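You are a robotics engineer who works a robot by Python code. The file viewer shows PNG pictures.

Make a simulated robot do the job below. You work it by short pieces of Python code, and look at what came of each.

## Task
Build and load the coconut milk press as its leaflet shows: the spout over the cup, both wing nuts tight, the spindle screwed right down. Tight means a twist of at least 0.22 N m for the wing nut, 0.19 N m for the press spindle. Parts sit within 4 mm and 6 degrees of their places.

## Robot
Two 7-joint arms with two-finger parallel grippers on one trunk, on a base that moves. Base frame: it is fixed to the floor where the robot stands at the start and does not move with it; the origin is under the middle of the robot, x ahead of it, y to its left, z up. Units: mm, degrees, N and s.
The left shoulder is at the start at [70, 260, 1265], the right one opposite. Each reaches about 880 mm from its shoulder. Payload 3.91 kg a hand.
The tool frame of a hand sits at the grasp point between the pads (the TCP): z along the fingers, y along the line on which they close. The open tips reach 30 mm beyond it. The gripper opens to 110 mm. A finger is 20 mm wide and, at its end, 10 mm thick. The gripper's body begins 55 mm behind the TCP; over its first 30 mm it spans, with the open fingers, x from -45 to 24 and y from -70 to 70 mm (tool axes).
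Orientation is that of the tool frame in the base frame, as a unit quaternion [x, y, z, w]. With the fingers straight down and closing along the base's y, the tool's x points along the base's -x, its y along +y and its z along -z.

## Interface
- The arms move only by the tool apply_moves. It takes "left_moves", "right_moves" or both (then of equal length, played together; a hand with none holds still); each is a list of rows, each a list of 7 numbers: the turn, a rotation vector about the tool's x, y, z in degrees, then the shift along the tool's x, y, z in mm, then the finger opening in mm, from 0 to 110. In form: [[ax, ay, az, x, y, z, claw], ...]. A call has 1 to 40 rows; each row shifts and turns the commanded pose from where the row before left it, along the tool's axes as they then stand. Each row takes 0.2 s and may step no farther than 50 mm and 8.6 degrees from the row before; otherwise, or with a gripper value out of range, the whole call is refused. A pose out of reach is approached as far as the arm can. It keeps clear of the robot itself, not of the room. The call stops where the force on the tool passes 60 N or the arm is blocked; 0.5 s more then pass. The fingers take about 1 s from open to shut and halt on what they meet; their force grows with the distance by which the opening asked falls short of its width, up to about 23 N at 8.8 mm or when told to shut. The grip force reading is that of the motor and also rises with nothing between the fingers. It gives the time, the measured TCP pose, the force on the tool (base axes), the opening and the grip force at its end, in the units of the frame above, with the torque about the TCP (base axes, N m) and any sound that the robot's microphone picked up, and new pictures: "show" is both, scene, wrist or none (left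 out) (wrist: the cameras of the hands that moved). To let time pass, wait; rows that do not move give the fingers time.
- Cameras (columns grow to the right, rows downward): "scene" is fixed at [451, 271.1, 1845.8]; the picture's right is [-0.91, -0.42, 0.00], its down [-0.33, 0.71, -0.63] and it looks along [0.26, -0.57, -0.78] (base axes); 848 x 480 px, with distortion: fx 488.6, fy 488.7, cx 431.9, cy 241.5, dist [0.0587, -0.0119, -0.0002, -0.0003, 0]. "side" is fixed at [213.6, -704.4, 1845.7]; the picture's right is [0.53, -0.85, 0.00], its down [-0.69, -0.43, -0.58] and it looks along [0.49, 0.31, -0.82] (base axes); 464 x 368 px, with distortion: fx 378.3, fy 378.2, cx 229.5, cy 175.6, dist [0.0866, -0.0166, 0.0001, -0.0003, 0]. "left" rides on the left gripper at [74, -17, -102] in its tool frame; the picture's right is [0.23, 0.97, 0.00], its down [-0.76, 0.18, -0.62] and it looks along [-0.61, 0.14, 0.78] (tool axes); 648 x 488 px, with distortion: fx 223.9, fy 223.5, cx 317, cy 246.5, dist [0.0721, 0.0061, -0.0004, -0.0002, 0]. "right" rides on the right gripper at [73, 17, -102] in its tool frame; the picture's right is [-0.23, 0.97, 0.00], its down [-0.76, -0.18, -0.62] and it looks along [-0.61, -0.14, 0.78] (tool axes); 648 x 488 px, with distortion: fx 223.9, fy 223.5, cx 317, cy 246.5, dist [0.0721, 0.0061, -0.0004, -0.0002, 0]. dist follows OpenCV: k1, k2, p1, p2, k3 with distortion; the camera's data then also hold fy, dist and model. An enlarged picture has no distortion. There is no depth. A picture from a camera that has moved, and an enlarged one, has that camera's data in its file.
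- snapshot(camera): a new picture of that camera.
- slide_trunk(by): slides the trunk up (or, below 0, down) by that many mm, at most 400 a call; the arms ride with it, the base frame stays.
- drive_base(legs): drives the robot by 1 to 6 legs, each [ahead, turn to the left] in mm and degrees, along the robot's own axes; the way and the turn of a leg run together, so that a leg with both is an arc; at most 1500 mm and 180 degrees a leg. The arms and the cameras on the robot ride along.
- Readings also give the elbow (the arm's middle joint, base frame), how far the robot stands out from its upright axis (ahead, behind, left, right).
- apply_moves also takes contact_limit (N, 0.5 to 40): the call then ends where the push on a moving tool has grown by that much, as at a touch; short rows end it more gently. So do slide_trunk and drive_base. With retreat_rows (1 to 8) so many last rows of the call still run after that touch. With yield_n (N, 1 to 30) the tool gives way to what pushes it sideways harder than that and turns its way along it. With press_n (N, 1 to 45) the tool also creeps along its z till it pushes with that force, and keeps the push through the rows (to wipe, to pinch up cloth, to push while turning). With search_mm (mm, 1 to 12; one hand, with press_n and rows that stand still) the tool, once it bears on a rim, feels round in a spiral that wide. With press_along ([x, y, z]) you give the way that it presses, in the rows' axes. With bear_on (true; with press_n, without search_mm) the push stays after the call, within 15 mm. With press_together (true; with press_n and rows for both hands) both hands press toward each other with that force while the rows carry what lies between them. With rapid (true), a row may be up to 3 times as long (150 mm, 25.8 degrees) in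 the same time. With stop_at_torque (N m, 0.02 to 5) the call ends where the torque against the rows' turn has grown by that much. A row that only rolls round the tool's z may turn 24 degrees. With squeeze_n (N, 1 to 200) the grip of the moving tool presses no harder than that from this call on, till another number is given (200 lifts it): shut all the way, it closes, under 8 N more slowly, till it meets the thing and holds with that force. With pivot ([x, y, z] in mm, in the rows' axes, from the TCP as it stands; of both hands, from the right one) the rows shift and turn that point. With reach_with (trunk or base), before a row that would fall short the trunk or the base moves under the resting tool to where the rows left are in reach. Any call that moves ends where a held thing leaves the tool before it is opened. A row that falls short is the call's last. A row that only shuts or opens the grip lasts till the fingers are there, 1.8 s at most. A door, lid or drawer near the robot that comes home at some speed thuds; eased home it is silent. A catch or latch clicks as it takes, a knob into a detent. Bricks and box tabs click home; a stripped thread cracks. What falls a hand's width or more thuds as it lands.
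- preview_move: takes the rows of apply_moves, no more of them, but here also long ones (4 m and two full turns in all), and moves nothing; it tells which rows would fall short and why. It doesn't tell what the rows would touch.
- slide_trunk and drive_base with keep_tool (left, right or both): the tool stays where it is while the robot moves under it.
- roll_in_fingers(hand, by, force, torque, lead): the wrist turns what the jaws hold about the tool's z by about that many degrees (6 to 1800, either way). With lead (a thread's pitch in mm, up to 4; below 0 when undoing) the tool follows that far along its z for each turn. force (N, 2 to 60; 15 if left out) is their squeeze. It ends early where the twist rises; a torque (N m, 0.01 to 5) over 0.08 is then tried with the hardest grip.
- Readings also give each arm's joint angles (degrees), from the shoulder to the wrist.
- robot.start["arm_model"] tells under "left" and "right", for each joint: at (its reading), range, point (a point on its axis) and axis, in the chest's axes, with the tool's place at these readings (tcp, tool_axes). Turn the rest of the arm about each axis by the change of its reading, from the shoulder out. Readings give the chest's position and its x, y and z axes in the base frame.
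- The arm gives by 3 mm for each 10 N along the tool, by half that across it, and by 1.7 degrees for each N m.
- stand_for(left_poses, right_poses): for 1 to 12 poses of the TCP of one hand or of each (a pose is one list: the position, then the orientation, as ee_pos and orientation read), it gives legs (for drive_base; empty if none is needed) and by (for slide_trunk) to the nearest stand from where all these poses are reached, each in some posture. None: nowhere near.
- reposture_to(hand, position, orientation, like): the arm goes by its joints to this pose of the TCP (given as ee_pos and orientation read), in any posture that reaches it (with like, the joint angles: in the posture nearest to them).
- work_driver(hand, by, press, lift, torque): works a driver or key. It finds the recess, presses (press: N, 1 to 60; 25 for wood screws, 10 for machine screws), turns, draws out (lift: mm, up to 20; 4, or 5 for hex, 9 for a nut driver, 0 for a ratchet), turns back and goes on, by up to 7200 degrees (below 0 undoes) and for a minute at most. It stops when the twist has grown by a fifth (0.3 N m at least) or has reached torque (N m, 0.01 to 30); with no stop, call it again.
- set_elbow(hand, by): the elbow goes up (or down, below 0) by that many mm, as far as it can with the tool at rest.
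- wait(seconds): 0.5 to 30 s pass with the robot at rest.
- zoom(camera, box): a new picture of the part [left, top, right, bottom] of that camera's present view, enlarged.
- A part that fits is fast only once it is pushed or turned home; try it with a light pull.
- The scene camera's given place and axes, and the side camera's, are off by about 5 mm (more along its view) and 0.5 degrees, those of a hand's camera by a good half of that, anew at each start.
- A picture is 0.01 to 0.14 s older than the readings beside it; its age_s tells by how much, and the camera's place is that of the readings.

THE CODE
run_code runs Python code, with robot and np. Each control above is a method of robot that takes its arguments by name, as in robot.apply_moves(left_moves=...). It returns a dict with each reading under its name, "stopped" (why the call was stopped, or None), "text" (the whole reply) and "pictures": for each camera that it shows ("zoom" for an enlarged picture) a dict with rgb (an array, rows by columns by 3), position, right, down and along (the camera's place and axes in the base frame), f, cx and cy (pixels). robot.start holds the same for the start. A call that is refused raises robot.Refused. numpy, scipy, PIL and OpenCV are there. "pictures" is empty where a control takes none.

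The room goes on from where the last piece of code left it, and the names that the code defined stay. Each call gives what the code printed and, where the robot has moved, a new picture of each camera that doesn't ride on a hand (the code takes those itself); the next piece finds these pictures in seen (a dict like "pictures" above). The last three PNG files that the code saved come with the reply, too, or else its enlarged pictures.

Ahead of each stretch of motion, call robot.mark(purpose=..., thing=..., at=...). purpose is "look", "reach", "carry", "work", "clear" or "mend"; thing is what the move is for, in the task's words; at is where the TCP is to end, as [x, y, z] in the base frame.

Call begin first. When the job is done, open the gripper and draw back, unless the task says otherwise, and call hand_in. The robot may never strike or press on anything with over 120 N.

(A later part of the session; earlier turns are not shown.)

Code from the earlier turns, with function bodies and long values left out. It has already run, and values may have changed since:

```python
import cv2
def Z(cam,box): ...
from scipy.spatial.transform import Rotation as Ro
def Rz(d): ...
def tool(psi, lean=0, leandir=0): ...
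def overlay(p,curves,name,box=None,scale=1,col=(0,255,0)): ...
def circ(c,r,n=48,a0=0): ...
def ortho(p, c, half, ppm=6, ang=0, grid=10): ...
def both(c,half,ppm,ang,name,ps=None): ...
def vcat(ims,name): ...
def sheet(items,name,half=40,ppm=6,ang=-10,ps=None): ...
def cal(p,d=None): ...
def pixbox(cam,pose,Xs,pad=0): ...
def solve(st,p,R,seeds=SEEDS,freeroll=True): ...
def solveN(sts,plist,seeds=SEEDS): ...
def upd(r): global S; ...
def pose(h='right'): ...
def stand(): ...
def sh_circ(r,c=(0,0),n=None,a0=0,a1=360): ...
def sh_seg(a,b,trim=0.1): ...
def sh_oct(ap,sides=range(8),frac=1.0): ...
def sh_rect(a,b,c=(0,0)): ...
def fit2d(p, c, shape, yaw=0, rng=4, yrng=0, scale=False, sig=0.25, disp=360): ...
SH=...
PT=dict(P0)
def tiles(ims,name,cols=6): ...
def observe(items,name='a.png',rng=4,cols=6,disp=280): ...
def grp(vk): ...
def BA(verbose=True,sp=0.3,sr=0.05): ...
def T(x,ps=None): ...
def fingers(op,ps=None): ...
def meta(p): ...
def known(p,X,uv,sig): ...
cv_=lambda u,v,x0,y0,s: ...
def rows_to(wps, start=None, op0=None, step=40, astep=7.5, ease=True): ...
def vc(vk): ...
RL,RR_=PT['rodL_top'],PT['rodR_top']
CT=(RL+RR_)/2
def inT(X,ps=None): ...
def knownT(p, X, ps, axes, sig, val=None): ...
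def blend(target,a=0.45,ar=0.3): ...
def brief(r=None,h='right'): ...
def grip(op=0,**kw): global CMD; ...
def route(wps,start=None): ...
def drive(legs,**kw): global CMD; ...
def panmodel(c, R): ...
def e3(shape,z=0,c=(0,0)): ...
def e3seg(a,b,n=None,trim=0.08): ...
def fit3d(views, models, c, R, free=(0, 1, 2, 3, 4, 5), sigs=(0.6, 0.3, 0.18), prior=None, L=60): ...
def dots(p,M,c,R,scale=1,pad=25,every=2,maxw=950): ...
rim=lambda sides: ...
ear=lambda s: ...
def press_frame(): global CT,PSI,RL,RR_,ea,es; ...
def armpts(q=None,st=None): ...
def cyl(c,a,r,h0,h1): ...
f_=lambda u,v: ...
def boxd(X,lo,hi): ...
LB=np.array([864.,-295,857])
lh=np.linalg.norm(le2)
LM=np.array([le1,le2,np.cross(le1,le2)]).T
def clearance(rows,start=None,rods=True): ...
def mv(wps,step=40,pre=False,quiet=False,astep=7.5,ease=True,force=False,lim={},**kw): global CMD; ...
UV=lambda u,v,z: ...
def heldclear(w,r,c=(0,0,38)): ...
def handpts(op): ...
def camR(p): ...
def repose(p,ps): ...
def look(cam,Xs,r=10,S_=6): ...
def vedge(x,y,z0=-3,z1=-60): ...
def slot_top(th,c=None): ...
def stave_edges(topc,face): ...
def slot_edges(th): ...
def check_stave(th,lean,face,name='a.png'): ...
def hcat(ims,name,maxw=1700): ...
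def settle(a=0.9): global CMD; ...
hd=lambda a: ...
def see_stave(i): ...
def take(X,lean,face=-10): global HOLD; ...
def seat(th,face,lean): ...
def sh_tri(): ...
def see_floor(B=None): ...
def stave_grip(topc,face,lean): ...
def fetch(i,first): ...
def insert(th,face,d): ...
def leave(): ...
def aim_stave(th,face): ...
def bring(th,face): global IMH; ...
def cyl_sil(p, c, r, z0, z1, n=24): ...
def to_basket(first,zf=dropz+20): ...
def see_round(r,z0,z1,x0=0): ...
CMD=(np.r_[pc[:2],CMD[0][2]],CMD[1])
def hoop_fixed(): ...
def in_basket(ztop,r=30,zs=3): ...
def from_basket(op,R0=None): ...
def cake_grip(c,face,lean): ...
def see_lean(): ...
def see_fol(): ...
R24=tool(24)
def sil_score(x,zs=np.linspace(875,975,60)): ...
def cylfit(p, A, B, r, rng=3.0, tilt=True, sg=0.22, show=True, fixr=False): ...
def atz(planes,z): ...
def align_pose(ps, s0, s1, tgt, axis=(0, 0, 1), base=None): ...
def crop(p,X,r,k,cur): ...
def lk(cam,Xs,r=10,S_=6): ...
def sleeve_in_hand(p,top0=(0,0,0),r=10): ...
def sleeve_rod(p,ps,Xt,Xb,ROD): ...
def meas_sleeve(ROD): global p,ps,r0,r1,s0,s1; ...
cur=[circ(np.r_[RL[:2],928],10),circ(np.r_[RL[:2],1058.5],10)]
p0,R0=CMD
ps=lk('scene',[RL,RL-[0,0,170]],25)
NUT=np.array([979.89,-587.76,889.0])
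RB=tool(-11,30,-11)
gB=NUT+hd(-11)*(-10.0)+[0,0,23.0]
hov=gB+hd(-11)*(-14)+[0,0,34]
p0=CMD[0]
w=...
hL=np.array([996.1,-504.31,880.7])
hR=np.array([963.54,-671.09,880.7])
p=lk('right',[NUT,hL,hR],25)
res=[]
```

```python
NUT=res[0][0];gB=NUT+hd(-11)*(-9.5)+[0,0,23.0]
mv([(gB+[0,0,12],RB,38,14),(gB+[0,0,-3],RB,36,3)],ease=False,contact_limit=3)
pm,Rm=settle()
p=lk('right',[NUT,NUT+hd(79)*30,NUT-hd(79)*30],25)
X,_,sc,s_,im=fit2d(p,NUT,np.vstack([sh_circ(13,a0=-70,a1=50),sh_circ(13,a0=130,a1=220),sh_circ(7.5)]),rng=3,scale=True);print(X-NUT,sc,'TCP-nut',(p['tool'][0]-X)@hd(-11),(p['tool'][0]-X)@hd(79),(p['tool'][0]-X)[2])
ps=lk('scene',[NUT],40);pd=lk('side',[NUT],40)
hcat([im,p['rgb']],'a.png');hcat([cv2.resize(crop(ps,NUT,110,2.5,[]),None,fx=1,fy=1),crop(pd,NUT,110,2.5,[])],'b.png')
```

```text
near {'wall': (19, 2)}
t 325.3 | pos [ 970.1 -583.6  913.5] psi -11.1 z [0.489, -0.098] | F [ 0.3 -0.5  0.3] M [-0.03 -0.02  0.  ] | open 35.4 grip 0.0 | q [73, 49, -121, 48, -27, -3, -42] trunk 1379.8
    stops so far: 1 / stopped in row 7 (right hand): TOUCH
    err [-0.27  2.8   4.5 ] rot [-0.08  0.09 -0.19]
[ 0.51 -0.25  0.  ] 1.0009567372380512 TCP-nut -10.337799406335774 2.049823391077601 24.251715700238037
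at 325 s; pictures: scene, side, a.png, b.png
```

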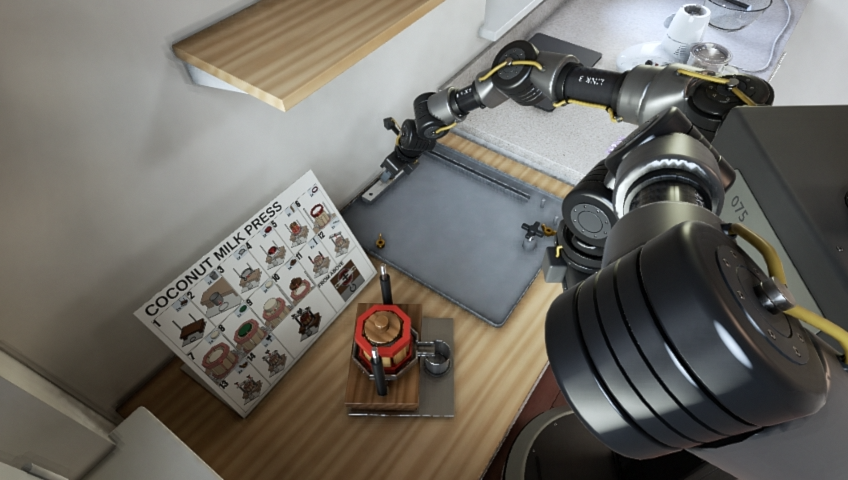

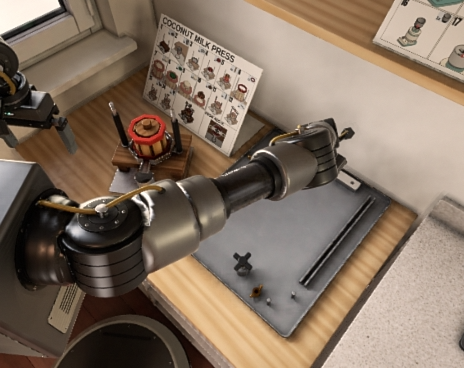

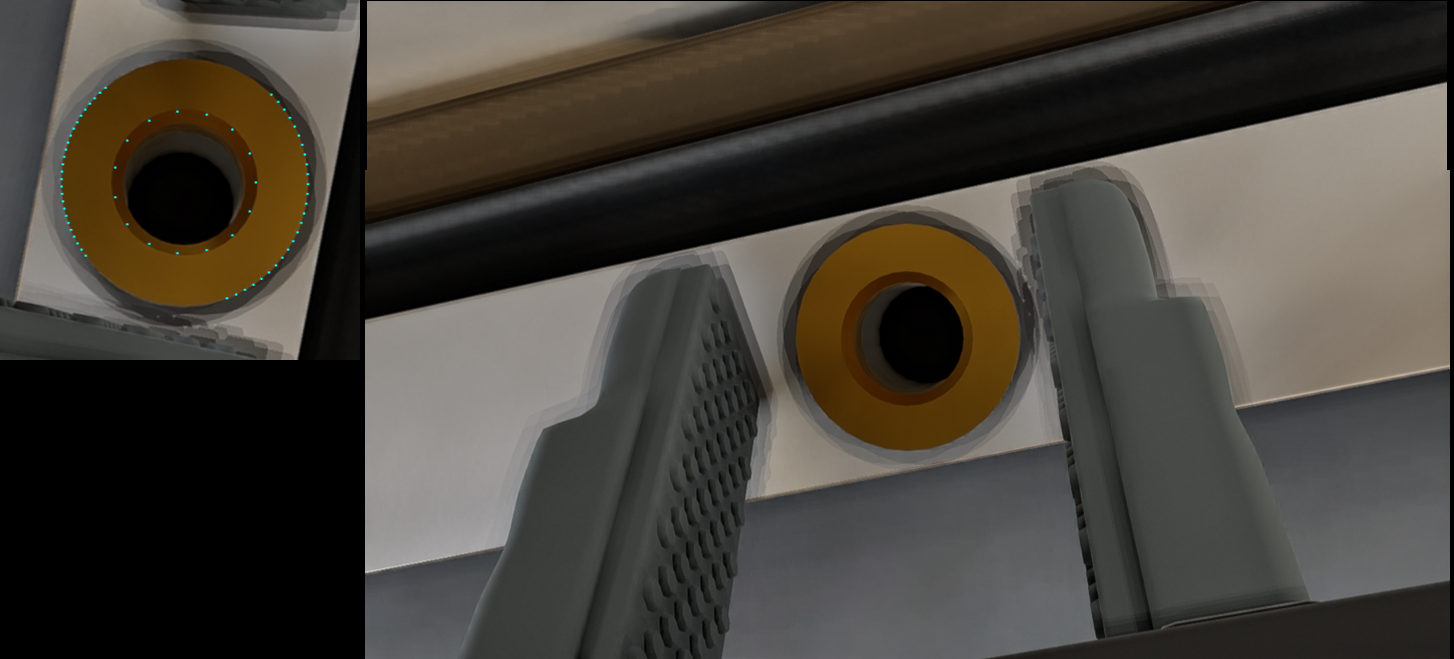

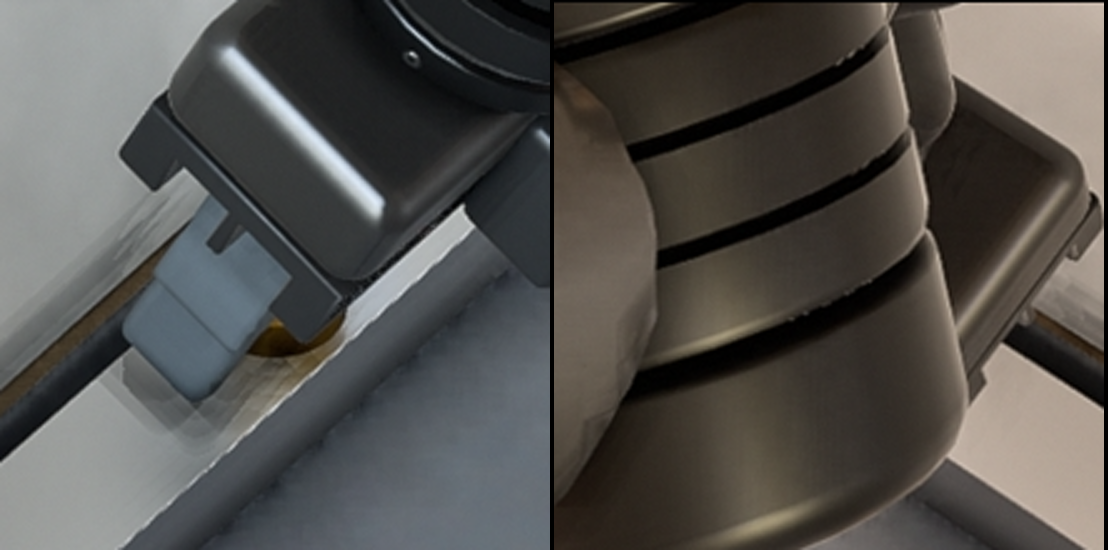

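```python
tg=CMD[0]+hd(-11)*1.0+hd(79)*(-2.0)+[0,0,-1.0]
mv([(tg,RB,31)],quiet=True)
grip(0,squeeze_n=200)
pm,Rm=settle()
def bar_fit(p,N0,R0=None):
    # bar pose (nut top centre, axes: x across, y along toward the left hole, z up) from the hand picture
    R0=Rz(-11) if R0 is None else R0
    M=np.vstack([e3(sh_circ(13,a0=-50,a1=50),0),e3(sh_circ(13,a0=130,a1=230),0),e3(sh_circ(7.5),0),e3(sh_circ(5.8,(0,85)),-8.3),e3(sh_circ(5.8,(0,-85)),-8.3)]+
                [e3(sh_seg((s*16,t*40),(s*16,t*98)),-8.3) for s in (1,-1) for t in (1,-1)]+[e3(sh_seg((-15,t*100),(15,t*100)),-8.3) for t in (1,-1)])
    c,R,x,s_=fit3d([p],[M],N0,R0,sigs=(0.8,0.4,0.2))
    im=overlay(p,[[X] for X in (M[::3,:3]@R.T+c)],None)
    return c,R,im,M
p=lk('right',[NUT,hL,hR],25)
cB,RBar,im,MB=bar_fit(p,NUT)
print(cB-NUT,np.degrees(Ro.from_matrix(Rz(11)@RBar).as_rotvec()),'TCP in bar',(p['tool'][0]-cB)@RBar)
hcat([im],'a.png')
```

```text
near {'wall': (19, 1)}
t 326.9 | pos [ 971.6 -585.9  913.2] psi -11.2 z [0.492, -0.095] | F [-0.2  0.5  2.6] M [-0.01  0.    0.01] | open 24.9 grip 22.9 | q [72, 49, -121, 47, -27, -3, -42] trunk 1379.5
    right_mean force: [-0.18, 0.18, 2.9] / stops so far: 1
[ 1.25 -0.26  0.66] [ 0.02 -0.31  0.02] TCP in bar [-9.38  0.37 23.65]
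at 327 s; pictures: scene, side, a.png
```

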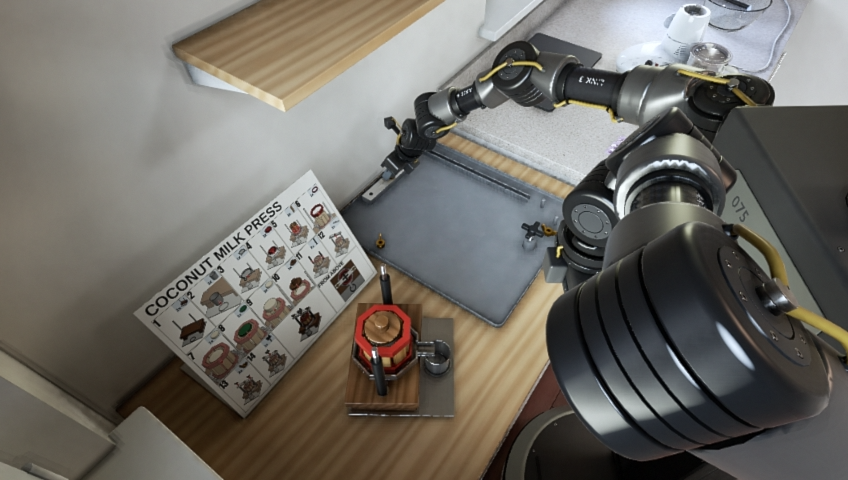

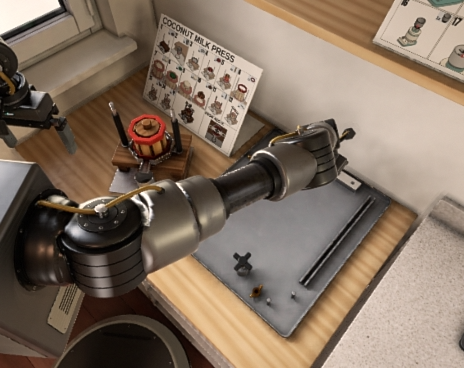

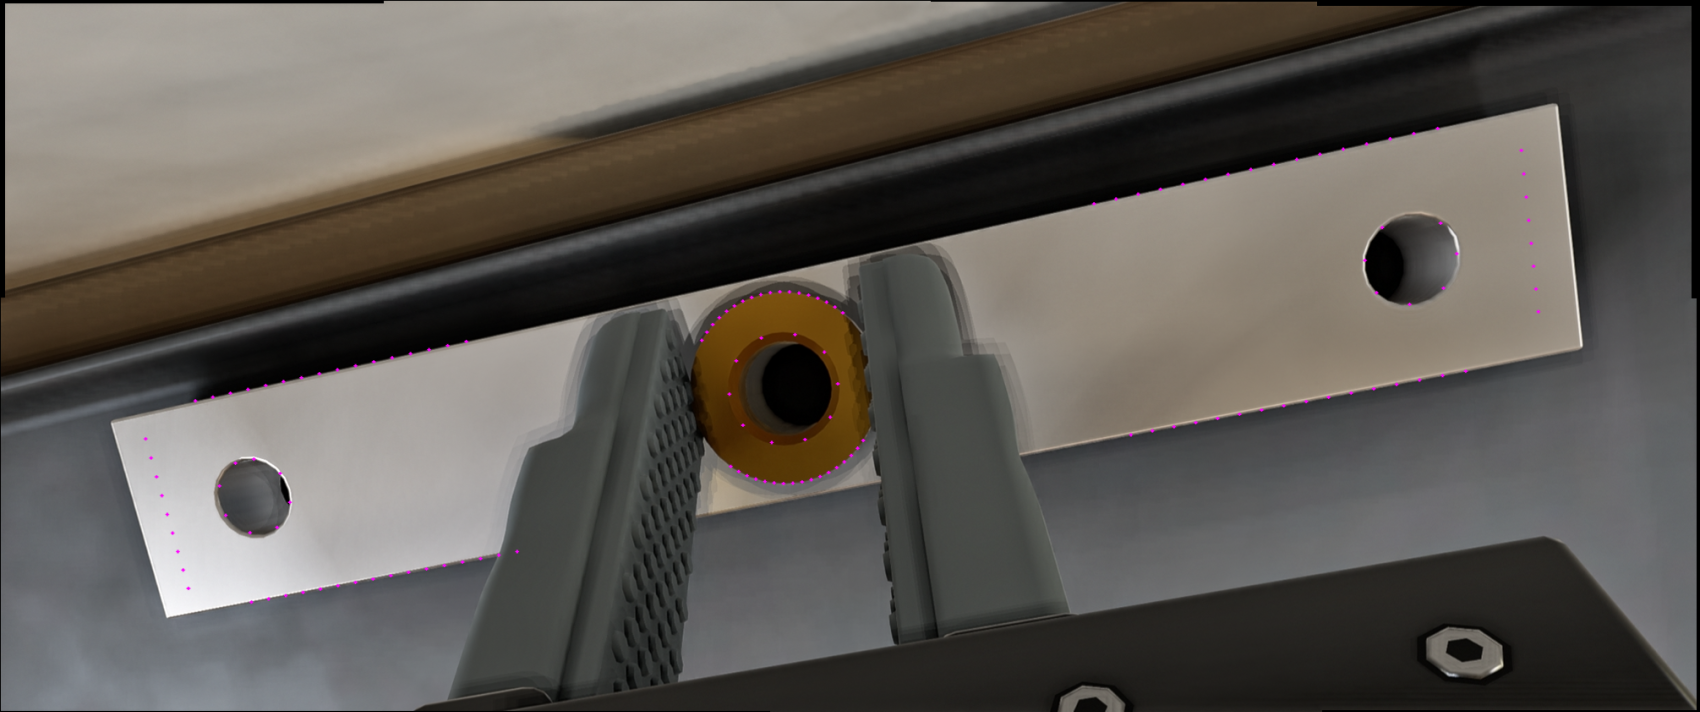

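```python
MB=np.vstack([e3(sh_circ(13,a0=-50,a1=50),0),e3(sh_circ(13,a0=130,a1=230),0),e3(sh_circ(7.5),0),e3(sh_circ(5.8,(0,85)),-8.3),e3(sh_circ(5.8,(0,-85)),-8.3)]+
   [e3(sh_seg((s*16,t*45),(s*16,t*103)),-8.3) for s in (1,-1) for t in (1,-1)]+[e3(sh_seg((-15,t*105),(15,t*105)),-8.3) for t in (1,-1)])
def bar_fit(p,N0,R0,sigs=(0.8,0.4,0.2)):
    c,R,x,s_=fit3d([p],[MB],N0,R0,sigs=sigs)
    return c,R,overlay(p,[[X] for X in (MB[::3,:3]@R.T+c)],None)
cB,RBar,im=bar_fit(p,cB,RBar);barT=(inT(cB,p['tool']),p['tool'][1].T@RBar);barT0=barT
print(barT[0],np.degrees(Ro.from_matrix(Rz(11)@RBar).as_rotvec()))
def bar_now(sigs=(1.5,0.8,0.4,0.2)):
    global p,cB,RBar,barT
    c0=T(barT[0]);R0=pose()[1]@barT[1]
    p=lk('right',[c0+R0[:,1]*90,c0-R0[:,1]*90,c0-R0[:,2]*30],27)
    cB,RBar,im=bar_fit(p,T(barT[0],p['tool']),p['tool'][1]@barT[1],sigs)
    barT=(inT(cB,p['tool']),p['tool'][1].T@RBar)
    print('bar in tool',barT[0],'slip',barT[0]-barT0[0],'turn',np.degrees(Ro.from_matrix(barT0[1].T@barT[1]).as_rotvec()),'| up',RBar[:,2].round(4).tolist())
    return im
robot.mark(purpose='carry',thing='crossbar',at=[float(CT[0]-9),float(CT[1]-4),1108.5])
p0=CMD[0]
mv([(p0+[0,0,8],RB,0,4),(p0+hd(-11)*(-8)+[0,0,28],RB,0,10)],ease=False)
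settle();hcat([bar_now()],'a.png')
```

```text
[-3.53  0.39 25.2 ] [ 0.04 -0.21  0.02]
   near {'wall': (18, 2)}
t 328.3 | pos [ 963.1 -586.3  938.2] psi -11.0 z [0.488, -0.096] | F [ 0.5 -0.6 -3.3] M [ 0.03  0.02 -0.02] | open 25.1 grip 23.2 | q [77, 53, -121, 56, -30, -7, -42] trunk 1380.9
    stops so far: 1
    err [-0.69 -1.54 -3.01] rot [ 0.01  0.2  -0.05]
bar in tool [-3.56  0.37 25.22] slip [-0.02 -0.02  0.02] turn [-0.   -0.04 -0.01] | up [-0.0028, 0.0007, 1.0]
at 328 s; pictures: scene, side, a.png
```

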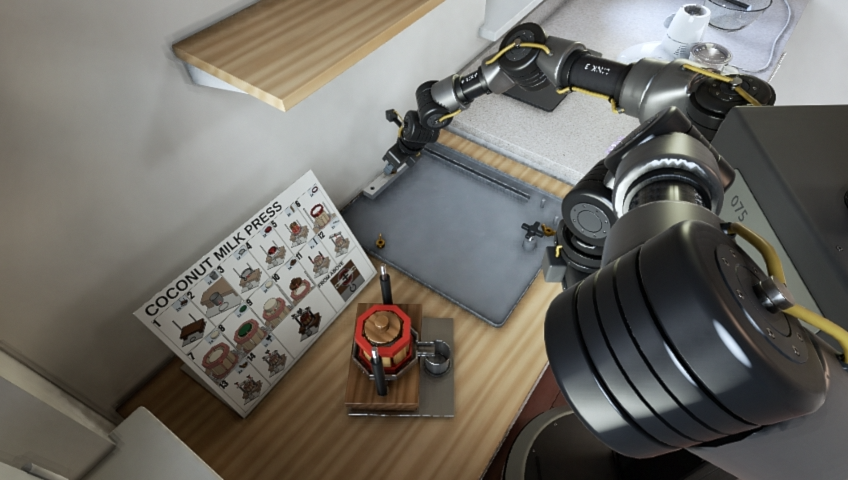

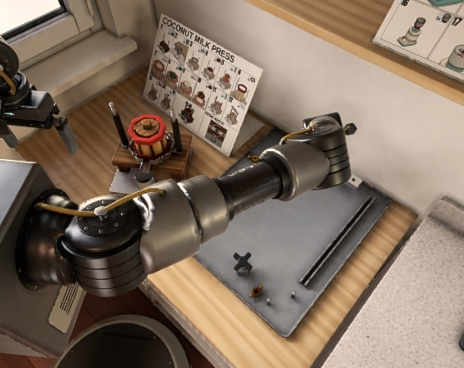

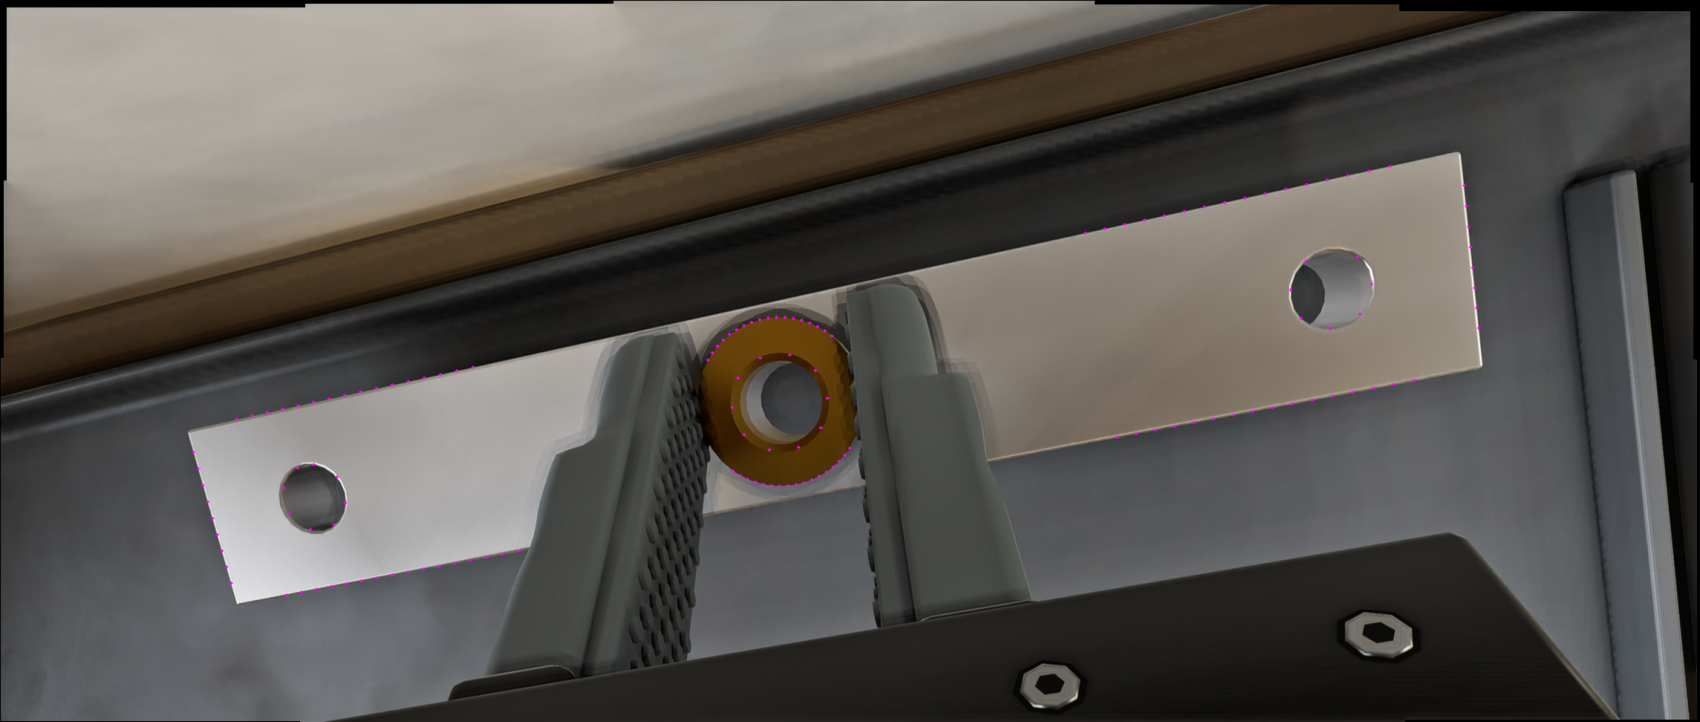

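```python
RLm=np.array([692.2,-20.55,1101.45]);RRm=np.array([761.1,-176.0,1101.46]);CTm=(RLm+RRm)/2
yawP=np.degrees(np.arctan2(*(RLm-RRm)[[1,0]]))-90;print(yawP)
def bar_pose(c,R):
    Rt=R@barT[1].T;return np.array(c,float)-Rt@barT[0],Rt
pn,Rn=bar_pose(CTm+[0,0,26.4+11],Rz(yawP));print(pn)
w=[(np.r_[905,-565,1015],tool(-8,30,-8),0),(np.r_[790,-410,1172],tool(8,30,8),0),(np.r_[730,-160,1180],Rn,0),(pn,Rn,0,20)]
mv(w,step=36)
settle();im=bar_now()
ps=lk('scene',[RL+[0,0,30],RR_+[0,0,30],RL-[0,0,50]],30)
def bar_curves(c,R):
    o=[]
    for s in (1,-1):
        for z in (-8.3,-26.4): o.append((circ(np.zeros(3),5.8)+[0,s*85,z])@R.T+c)
    for z in (-8.3,-26.4): o.append(np.array([[16,105,z],[16,-105,z],[-16,-105,z],[-16,105,z],[16,105,z]])@R.T+c)
    return o
cur=bar_curves(cB,RBar)+[circ(RLm,4),circ(RRm,4),circ(RLm-[0,0,43],10),circ(RRm-[0,0,43],10)]
hcat([overlay(p,cur,None)],'a.png');hcat([overlay(ps,cur,None)],'b.png')
print(cB-CTm,np.degrees(Ro.from_matrix(Rz(-yawP)@RBar).as_rotvec()))
```

```text
23.904325900673626
[ 717.9  -101.75 1162.52]
   near {'shelf': (32, 8)}
t 333.4 | pos [ 713.9 -103.  1162.6] psi 24.3 z [0.458, 0.205] | F [ 0.7  0.5 -3.3] M [-0.01  0.03  0.  ] | open 25.1 grip 22.8 | q [107, 14, -111, 107, -70, -19, 3] trunk 1379.4
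    stops so far: 1
    err [-4.   -1.25  0.08] rot [ 0.07 -0.4   0.42]
bar in tool [-3.62  0.37 25.16] slip [-0.09 -0.01 -0.04] turn [ 0.   -0.02  0.01] | up [-0.0065, -0.0013, 1.0]
[-3.88 -1.24 37.14] [-0.08 -0.37  0.39]
at 333 s; pictures: scene, side, a.png, b.png
```

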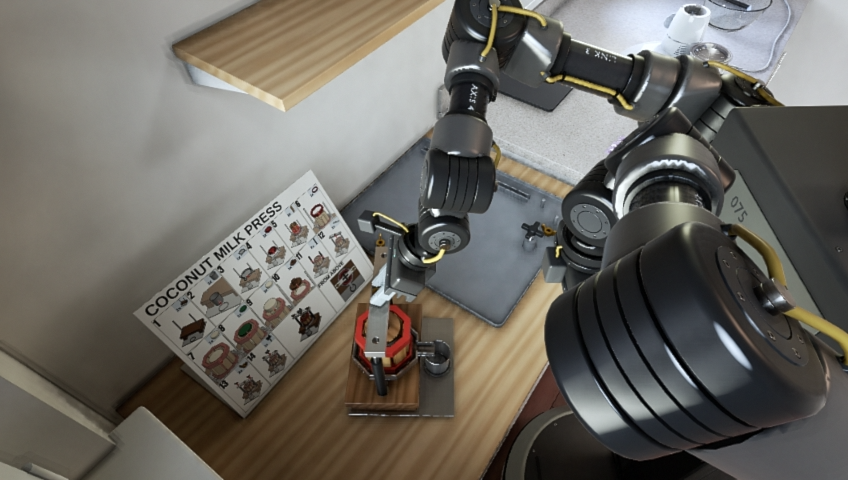

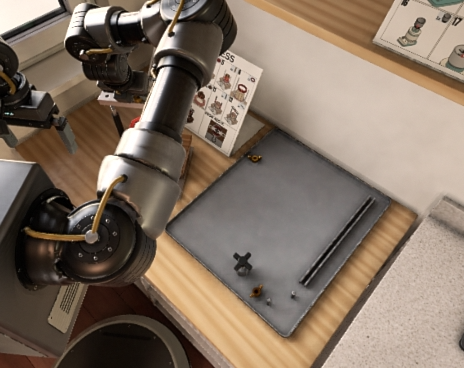

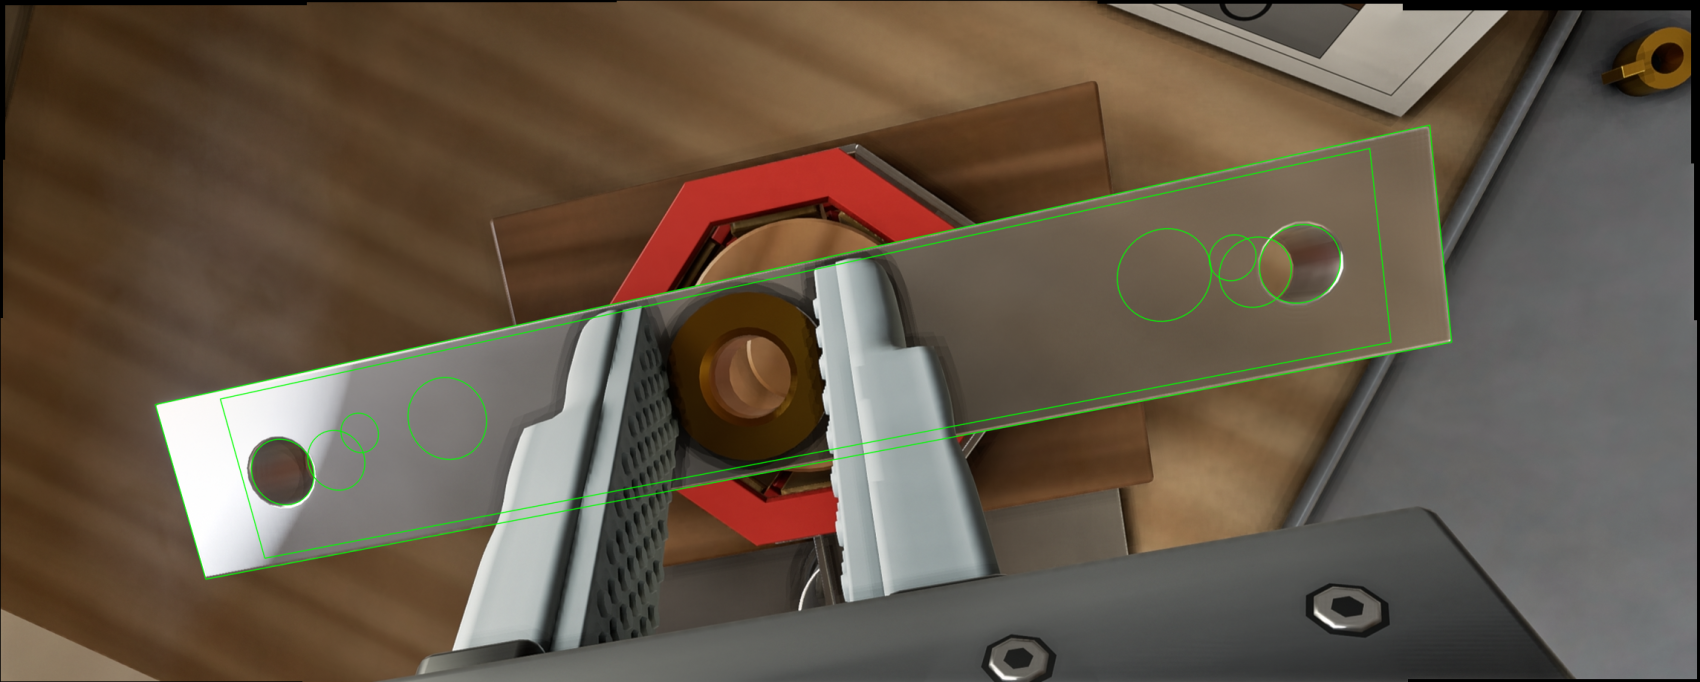

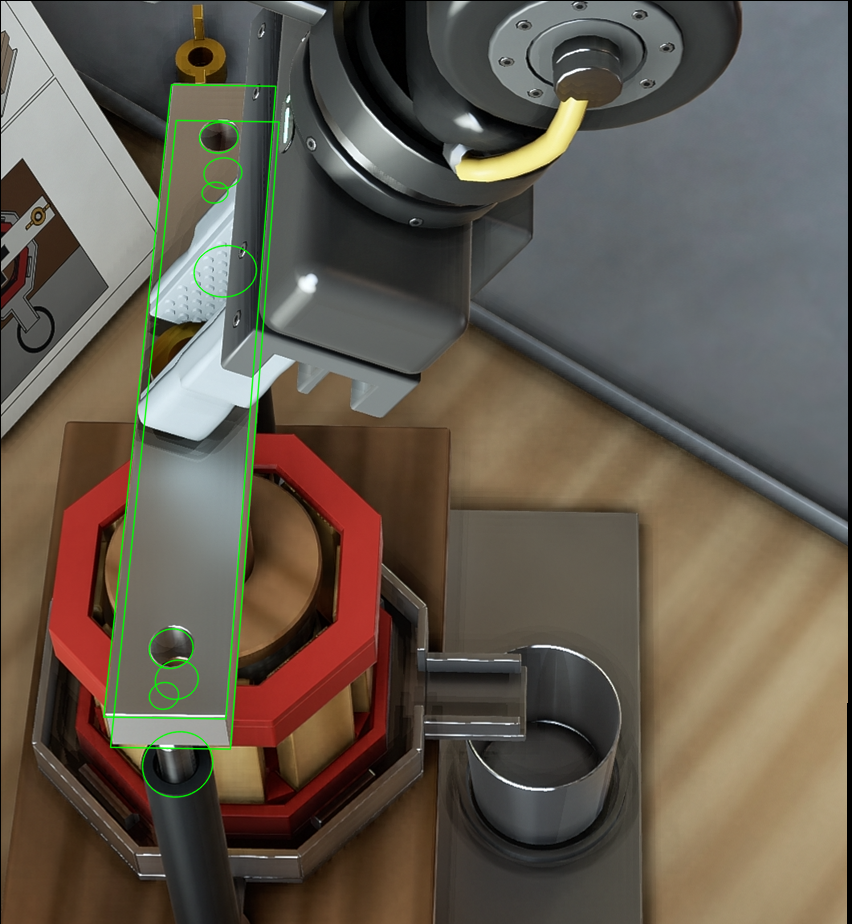

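```python
def bar_scene(show=True):
    global ps
    ps=lk('scene',[RL+[0,0,30],RR_+[0,0,30],RL-[0,0,50]],30);o=[];ims=[]
    for s in (1,-1):
        c=cB+RBar@[0,s*85,-8.3];X,_,sc,s_,im=fit2d(ps,c,sh_circ(5.8),rng=2.4,sig=0.3,disp=300);o.append(X);ims.append(im)
        print('hole',s,'scene-hand',(X-c)[:2],' hand-rod',(c-(RLm if s>0 else RRm))[:2],' scene-rod',(X-(RLm if s>0 else RRm))[:2],'gap',c[2]-18.1-1101.45)
    return o,ims
o,ims=bar_scene()
cc=cB.copy();cc[:2]=(cB[:2]+(o[0]+o[1])[:2]/2)/2
Rr=Rz(yawP)@RBar.T
pn=CTm+[0,0,26.4+3.5]+Rr@(p['tool'][0]-cc);pn=CMD[0]+(pn-p['tool'][0]);Rn=Rr@CMD[1]
mv([(pn,Rn,0)],step=4,ease=False,lim={'rods':-20})
settle();im=bar_now();o,ims=bar_scene()
print(cB-CTm,np.degrees(Ro.from_matrix(Rz(-yawP)@RBar).as_rotvec()))
cur=bar_curves(cB,RBar)+[circ(RLm,4),circ(RRm,4),circ(RLm-[0,0,43],10),circ(RRm-[0,0,43],10)]
pd=lk('side',[RL+[0,0,30],RR_+[0,0,30],RL-[0,0,50]],30)
hcat([crop(ps,RLm,120,3,cur),crop(pd,RLm,90,4,cur)],'a.png');hcat(ims,'b.png')
```

```text
hole 1 scene-hand [-0.04 -0.57]  hand-rod [-4.35 -1.48]  scene-rod [-4.39 -2.06] gap 10.613581067158975
hole -1 scene-hand [ 0.04 -0.71]  hand-rod [-3.31 -0.98]  scene-rod [-3.28 -1.7 ] gap 10.866815386060807
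t 335.1 | pos [ 717.1 -101.4 1154.4] psi 23.8 z [0.452, 0.198] | F [-0.6  0.2 -2.5] M [-0.04  0.04 -0.03] | open 25.1 grip 23.5 | q [106, 14, -112, 106, -70, -19, 2] trunk 1379.4
    stops so far: 1
    err [-0.84 -0.01 -0.64] rot [-0.14  0.09 -0.1 ]
bar in tool [-3.64  0.36 25.16] slip [-0.11 -0.02 -0.04] turn [-0.   -0.11  0.01] | up [0.0011, 0.0022, 1.0]
hole 1 scene-hand [ 0.42 -0.74]  hand-rod [-0.88  0.54]  scene-rod [-0.46 -0.2 ] gap 3.9676625248830533
hole -1 scene-hand [ 0.41 -0.81]  hand-rod [-1.19  0.44]  scene-rod [-0.78 -0.36] gap 4.227410937559398
[-1.02  0.51 30.49] [-0.09  0.11 -0.11]
at 335 s; pictures: scene, side, a.png, b.png
```

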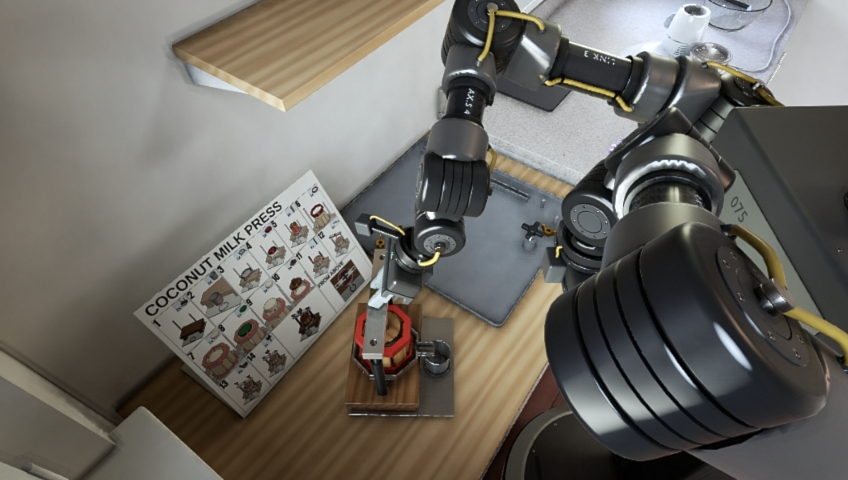

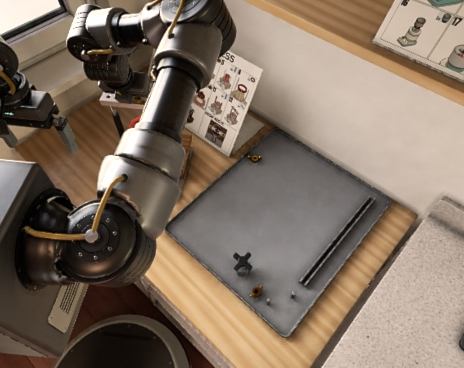

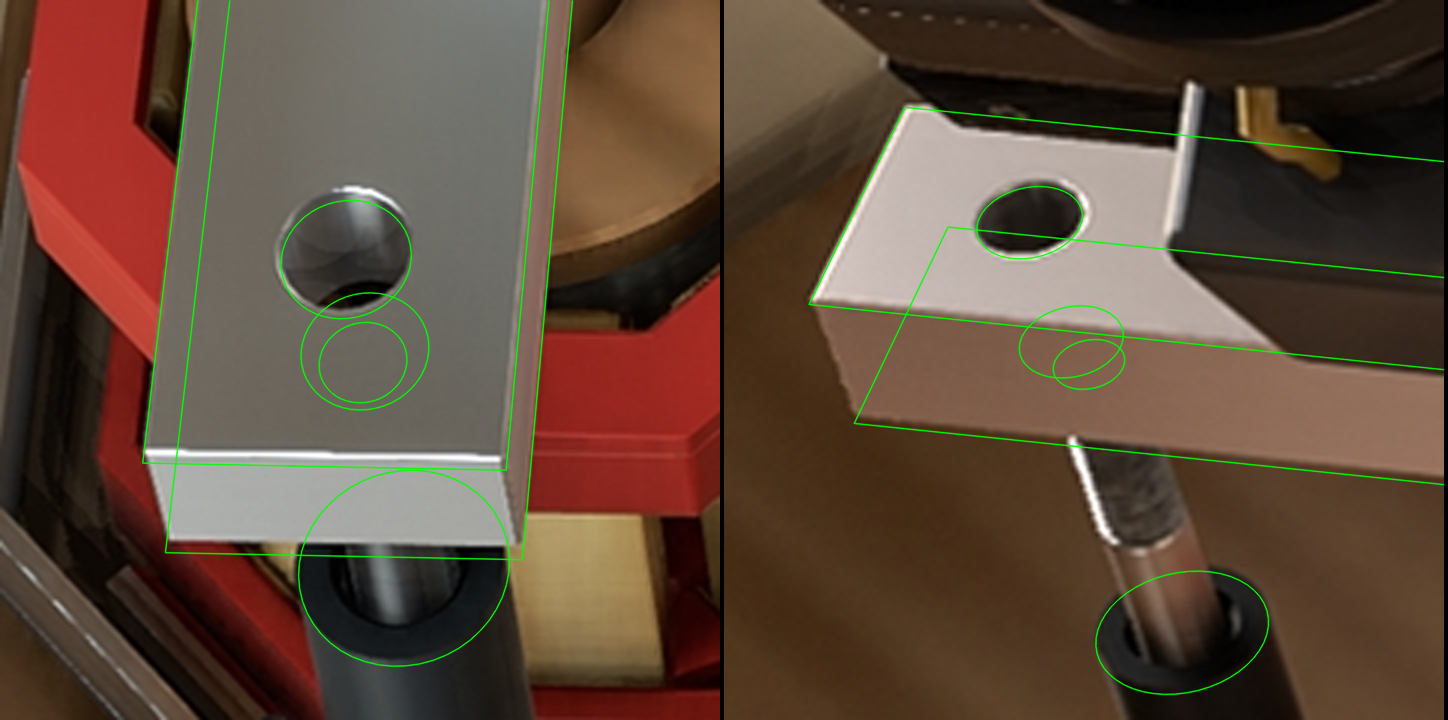

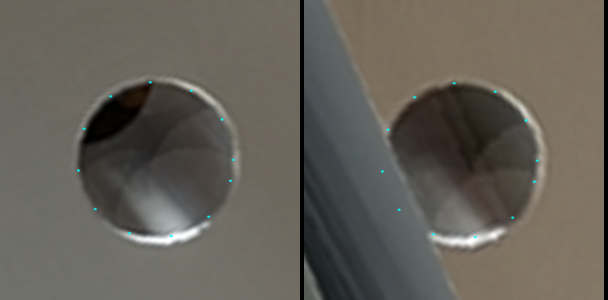

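```python
p0,R0=CMD;p1=p0+[0.8,0,-2]
w=[(p1,R0,0),(p1+[0,0,-9],R0,0,3),(np.r_[p1[:2],1114],R0,0,10),(np.r_[p1[:2],1104],R0,0,3)]
mv(w,ease=False,lim={'rods':-20},contact_limit=7)
settle();im=bar_now()
print(cB-CTm,np.degrees(Ro.from_matrix(Rz(-yawP)@RBar).as_rotvec()),'bar bottom',cB[2]-26.4)
ps=lk('scene',[RL+[0,0,30],RR_+[0,0,30],RL-[0,0,50]],30)
hcat([im],'a.png');hcat([ps['rgb']],'b.png')
```

```text
t 338.6 | pos [ 718.1 -100.8 1108.9] psi 23.8 z [0.453, 0.196] | F [ 1.3 -1.9 -3.4] M [-0.04 -0.02 -0.03] | open 25.1 grip 22.7 | q [101, 13, -114, 104, -68, -24, 0] trunk 1379.3
    stops so far: 1 / stopped in row 12 (right hand): TOUCH
    err [0.22 0.35 4.9 ] rot [-0.15 -0.02 -0.05]
bar in tool [-3.62  0.36 25.12] slip [-0.09 -0.02 -0.08] turn [ 0.18 -0.13  0.06] | up [-0.0017, -0.0001, 1.0]
[  0.91   1.03 -15.97] [-0.04 -0.09 -0.03] bar bottom 1059.0815933964413
at 339 s; pictures: scene, side, a.png, b.png
```

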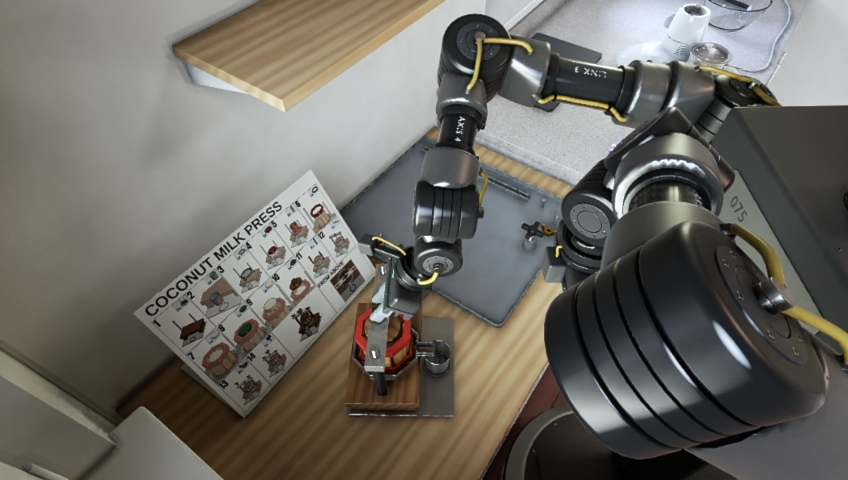

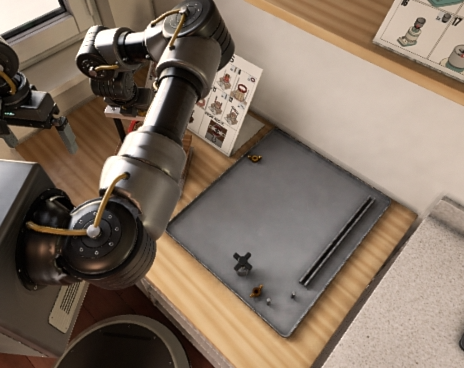

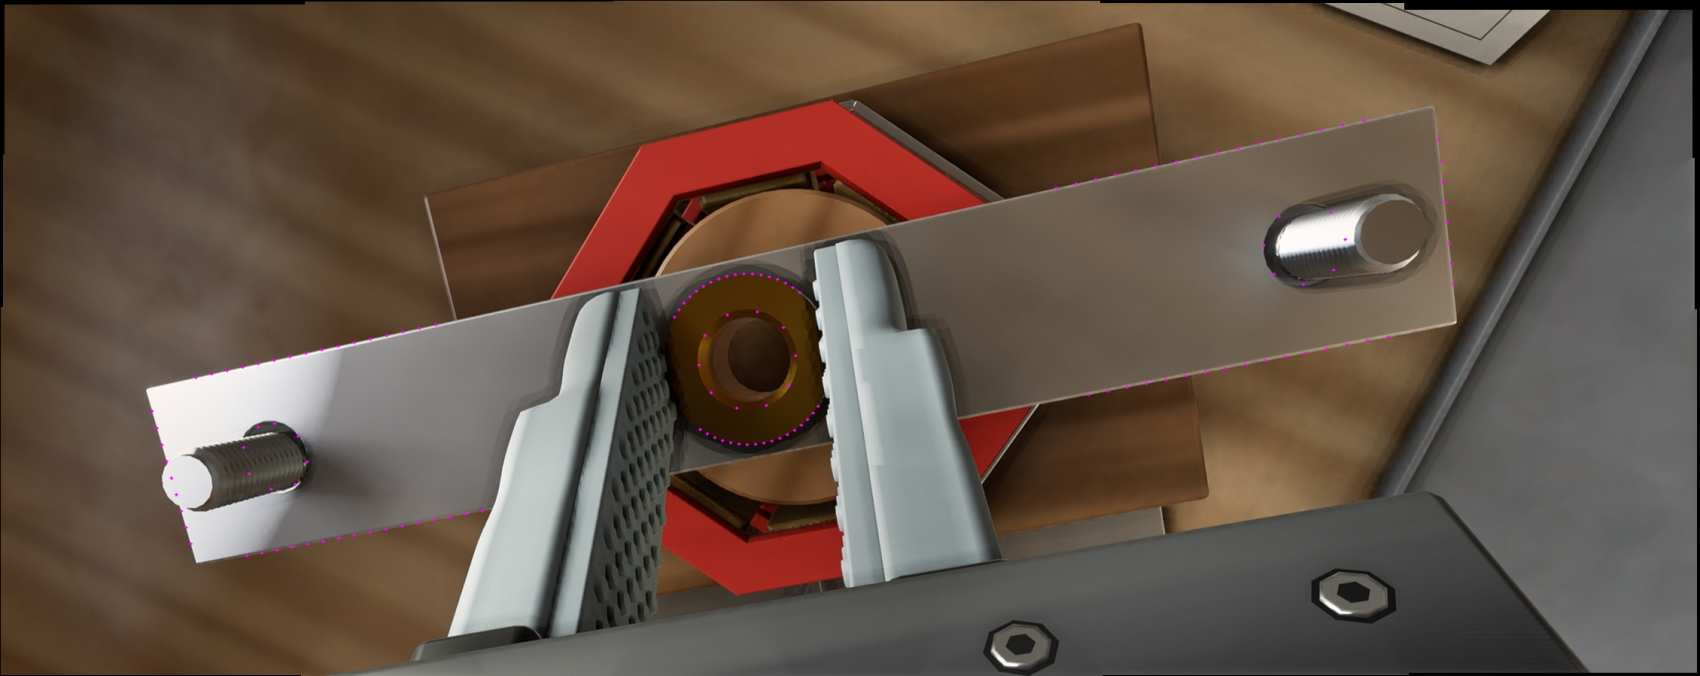

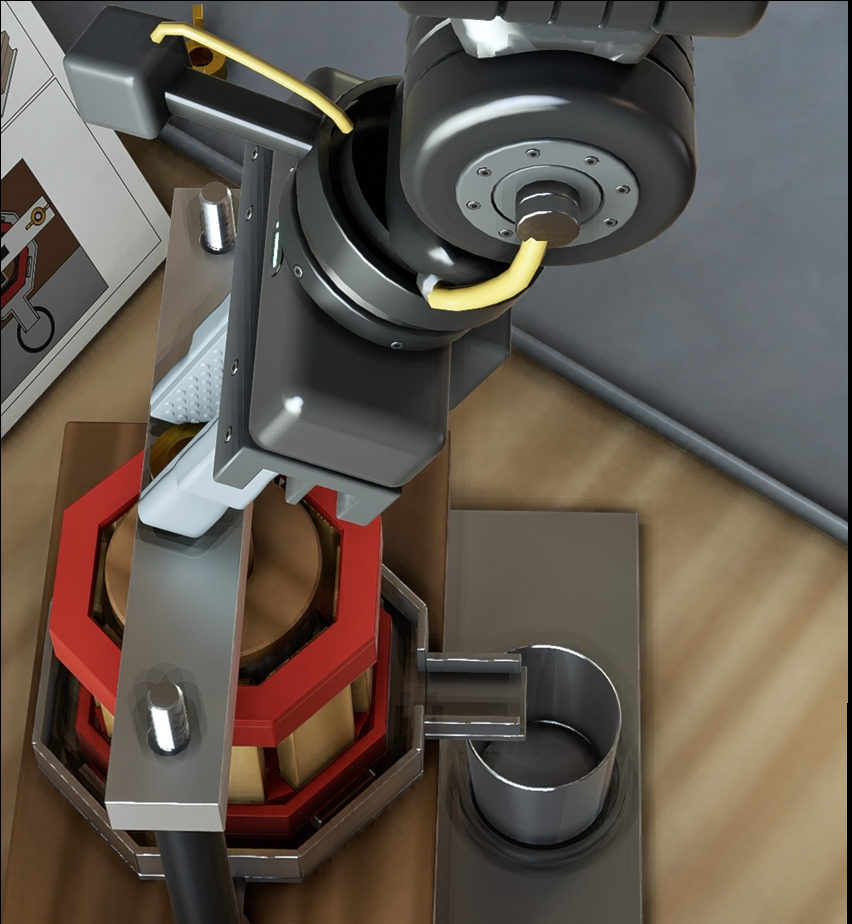

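```python
robot.mark(purpose='clear',thing='crossbar',at=[712.0,-105.0,1160.0])
grip(40)
settle();im=bar_now()
print(cB-CTm,np.degrees(Ro.from_matrix(Rz(-yawP)@RBar).as_rotvec()),'bar top',cB[2]-8.3)
BARC=cB.copy();BARR=RBar.copy()
ims=[]
for ROD in (RLm,RRm):
    X,_,sc,s_,i2=fit2d(p,ROD,sh_circ(4),rng=2.4,sig=0.2,scale=True,disp=300);ims.append(i2);print(X-ROD,sc)
nA=np.array([894.62,-371.85,875.2]);RA=tool(-57);p0=CMD[0]
w=[(p0+[-8,-4,52],CMD[1],40,25),(np.r_[735,-210,1168],tool(5,20,20),40),(np.r_[790,-345,1065],tool(-25,8,10),40),(np.r_[878,-372,968],RA,40),(np.r_[nA[:2],926],RA,40)]
mv(w,pre=True,step=45)
mv(w+[(np.r_[nA[:2],895],RA,40)],pre=True,step=45)
hcat(ims,'a.png')
```

```text
t 339.7 | pos [ 718.  -100.8 1109.9] psi 23.8 z [0.453, 0.196] | F [-0.1  0.   0.9] M [0.06 0.   0.02] | open 39.9 grip 0.2 | q [101, 13, -114, 104, -68, -24, 0] trunk 1379.7
    right_mean force: [0.33, -0.61, -0.07] / stops so far: 1
bar in tool [-3.19  0.92 25.37] slip [0.34 0.53 0.17] turn [ 0.15 -0.26 -0.  ] | up [-0.0031, -0.001, 1.0]
[  0.45   1.12 -16.22] [-0.02 -0.18 -0.14] bar top 1076.9300426044651
[0.35 0.35 0.  ] 1.0031343967258943
[0.29 0.73 0.  ] 1.0205111143100205
   near {'shelf': (44, 10), 'leaflet': (19, 18), 'rods': (32, 7)}
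18 rows
   near {'shelf': (44, 10), 'leaflet': (19, 19), 'rods': (32, 7)}
19 rows
at 340 s; pictures: scene, side, a.png
```

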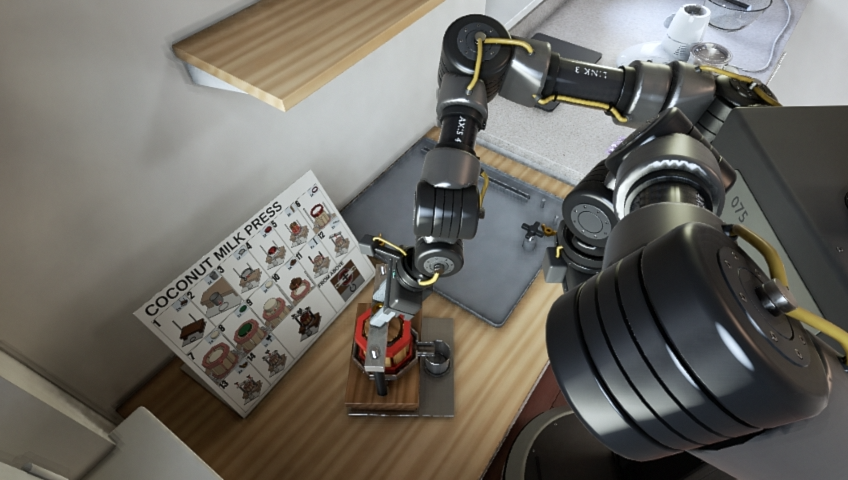

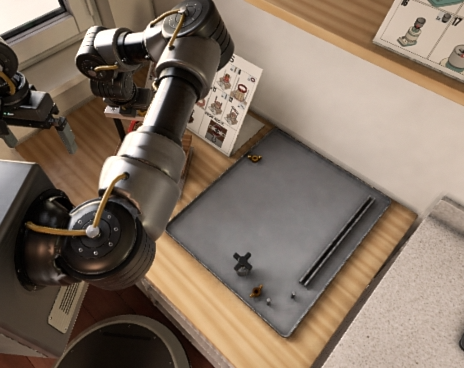

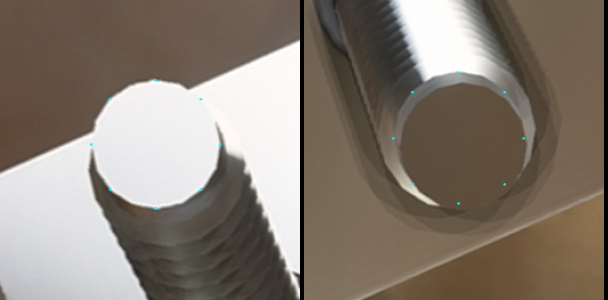

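```python
LC=np.array([[0,0,0],[420,0,0],[420,lh,0],[0,lh,0],[0,0,0]])@LM.T+LB;print(LC)
a=cal(dict(Z('scene',[250,130,450,300]),cam='scene'));b=cal(dict(Z('side',[170,30,320,190]),cam='side'))
Hh=handpts(40);Xh=Hh[:,:3]@RA.T+np.r_[nA[:2],895]
D=boxd((Xh-LB)@LM,np.array([0,0,-3]),np.array([420,lh,3]))-Hh[:,3];i=np.argmin(D);print(D[i],Hh[i],Xh[i])
hcat([overlay(a,[LC]+[[x] for x in Xh],None),overlay(b,[LC]+[[x] for x in Xh],None,None,1.3)],'a.png')
```

```text
[[ 864.   -295.    857.  ]
 [ 926.2   120.37  857.  ]
 [1069.83   98.86 1124.  ]
 [1007.62 -316.51 1124.  ]
 [ 864.   -295.    857.  ]]
18.52749828870196 [-22. -52. -90.   2.] [ 926.25 -325.08  985.  ]
at 340 s; pictures: a.png
```

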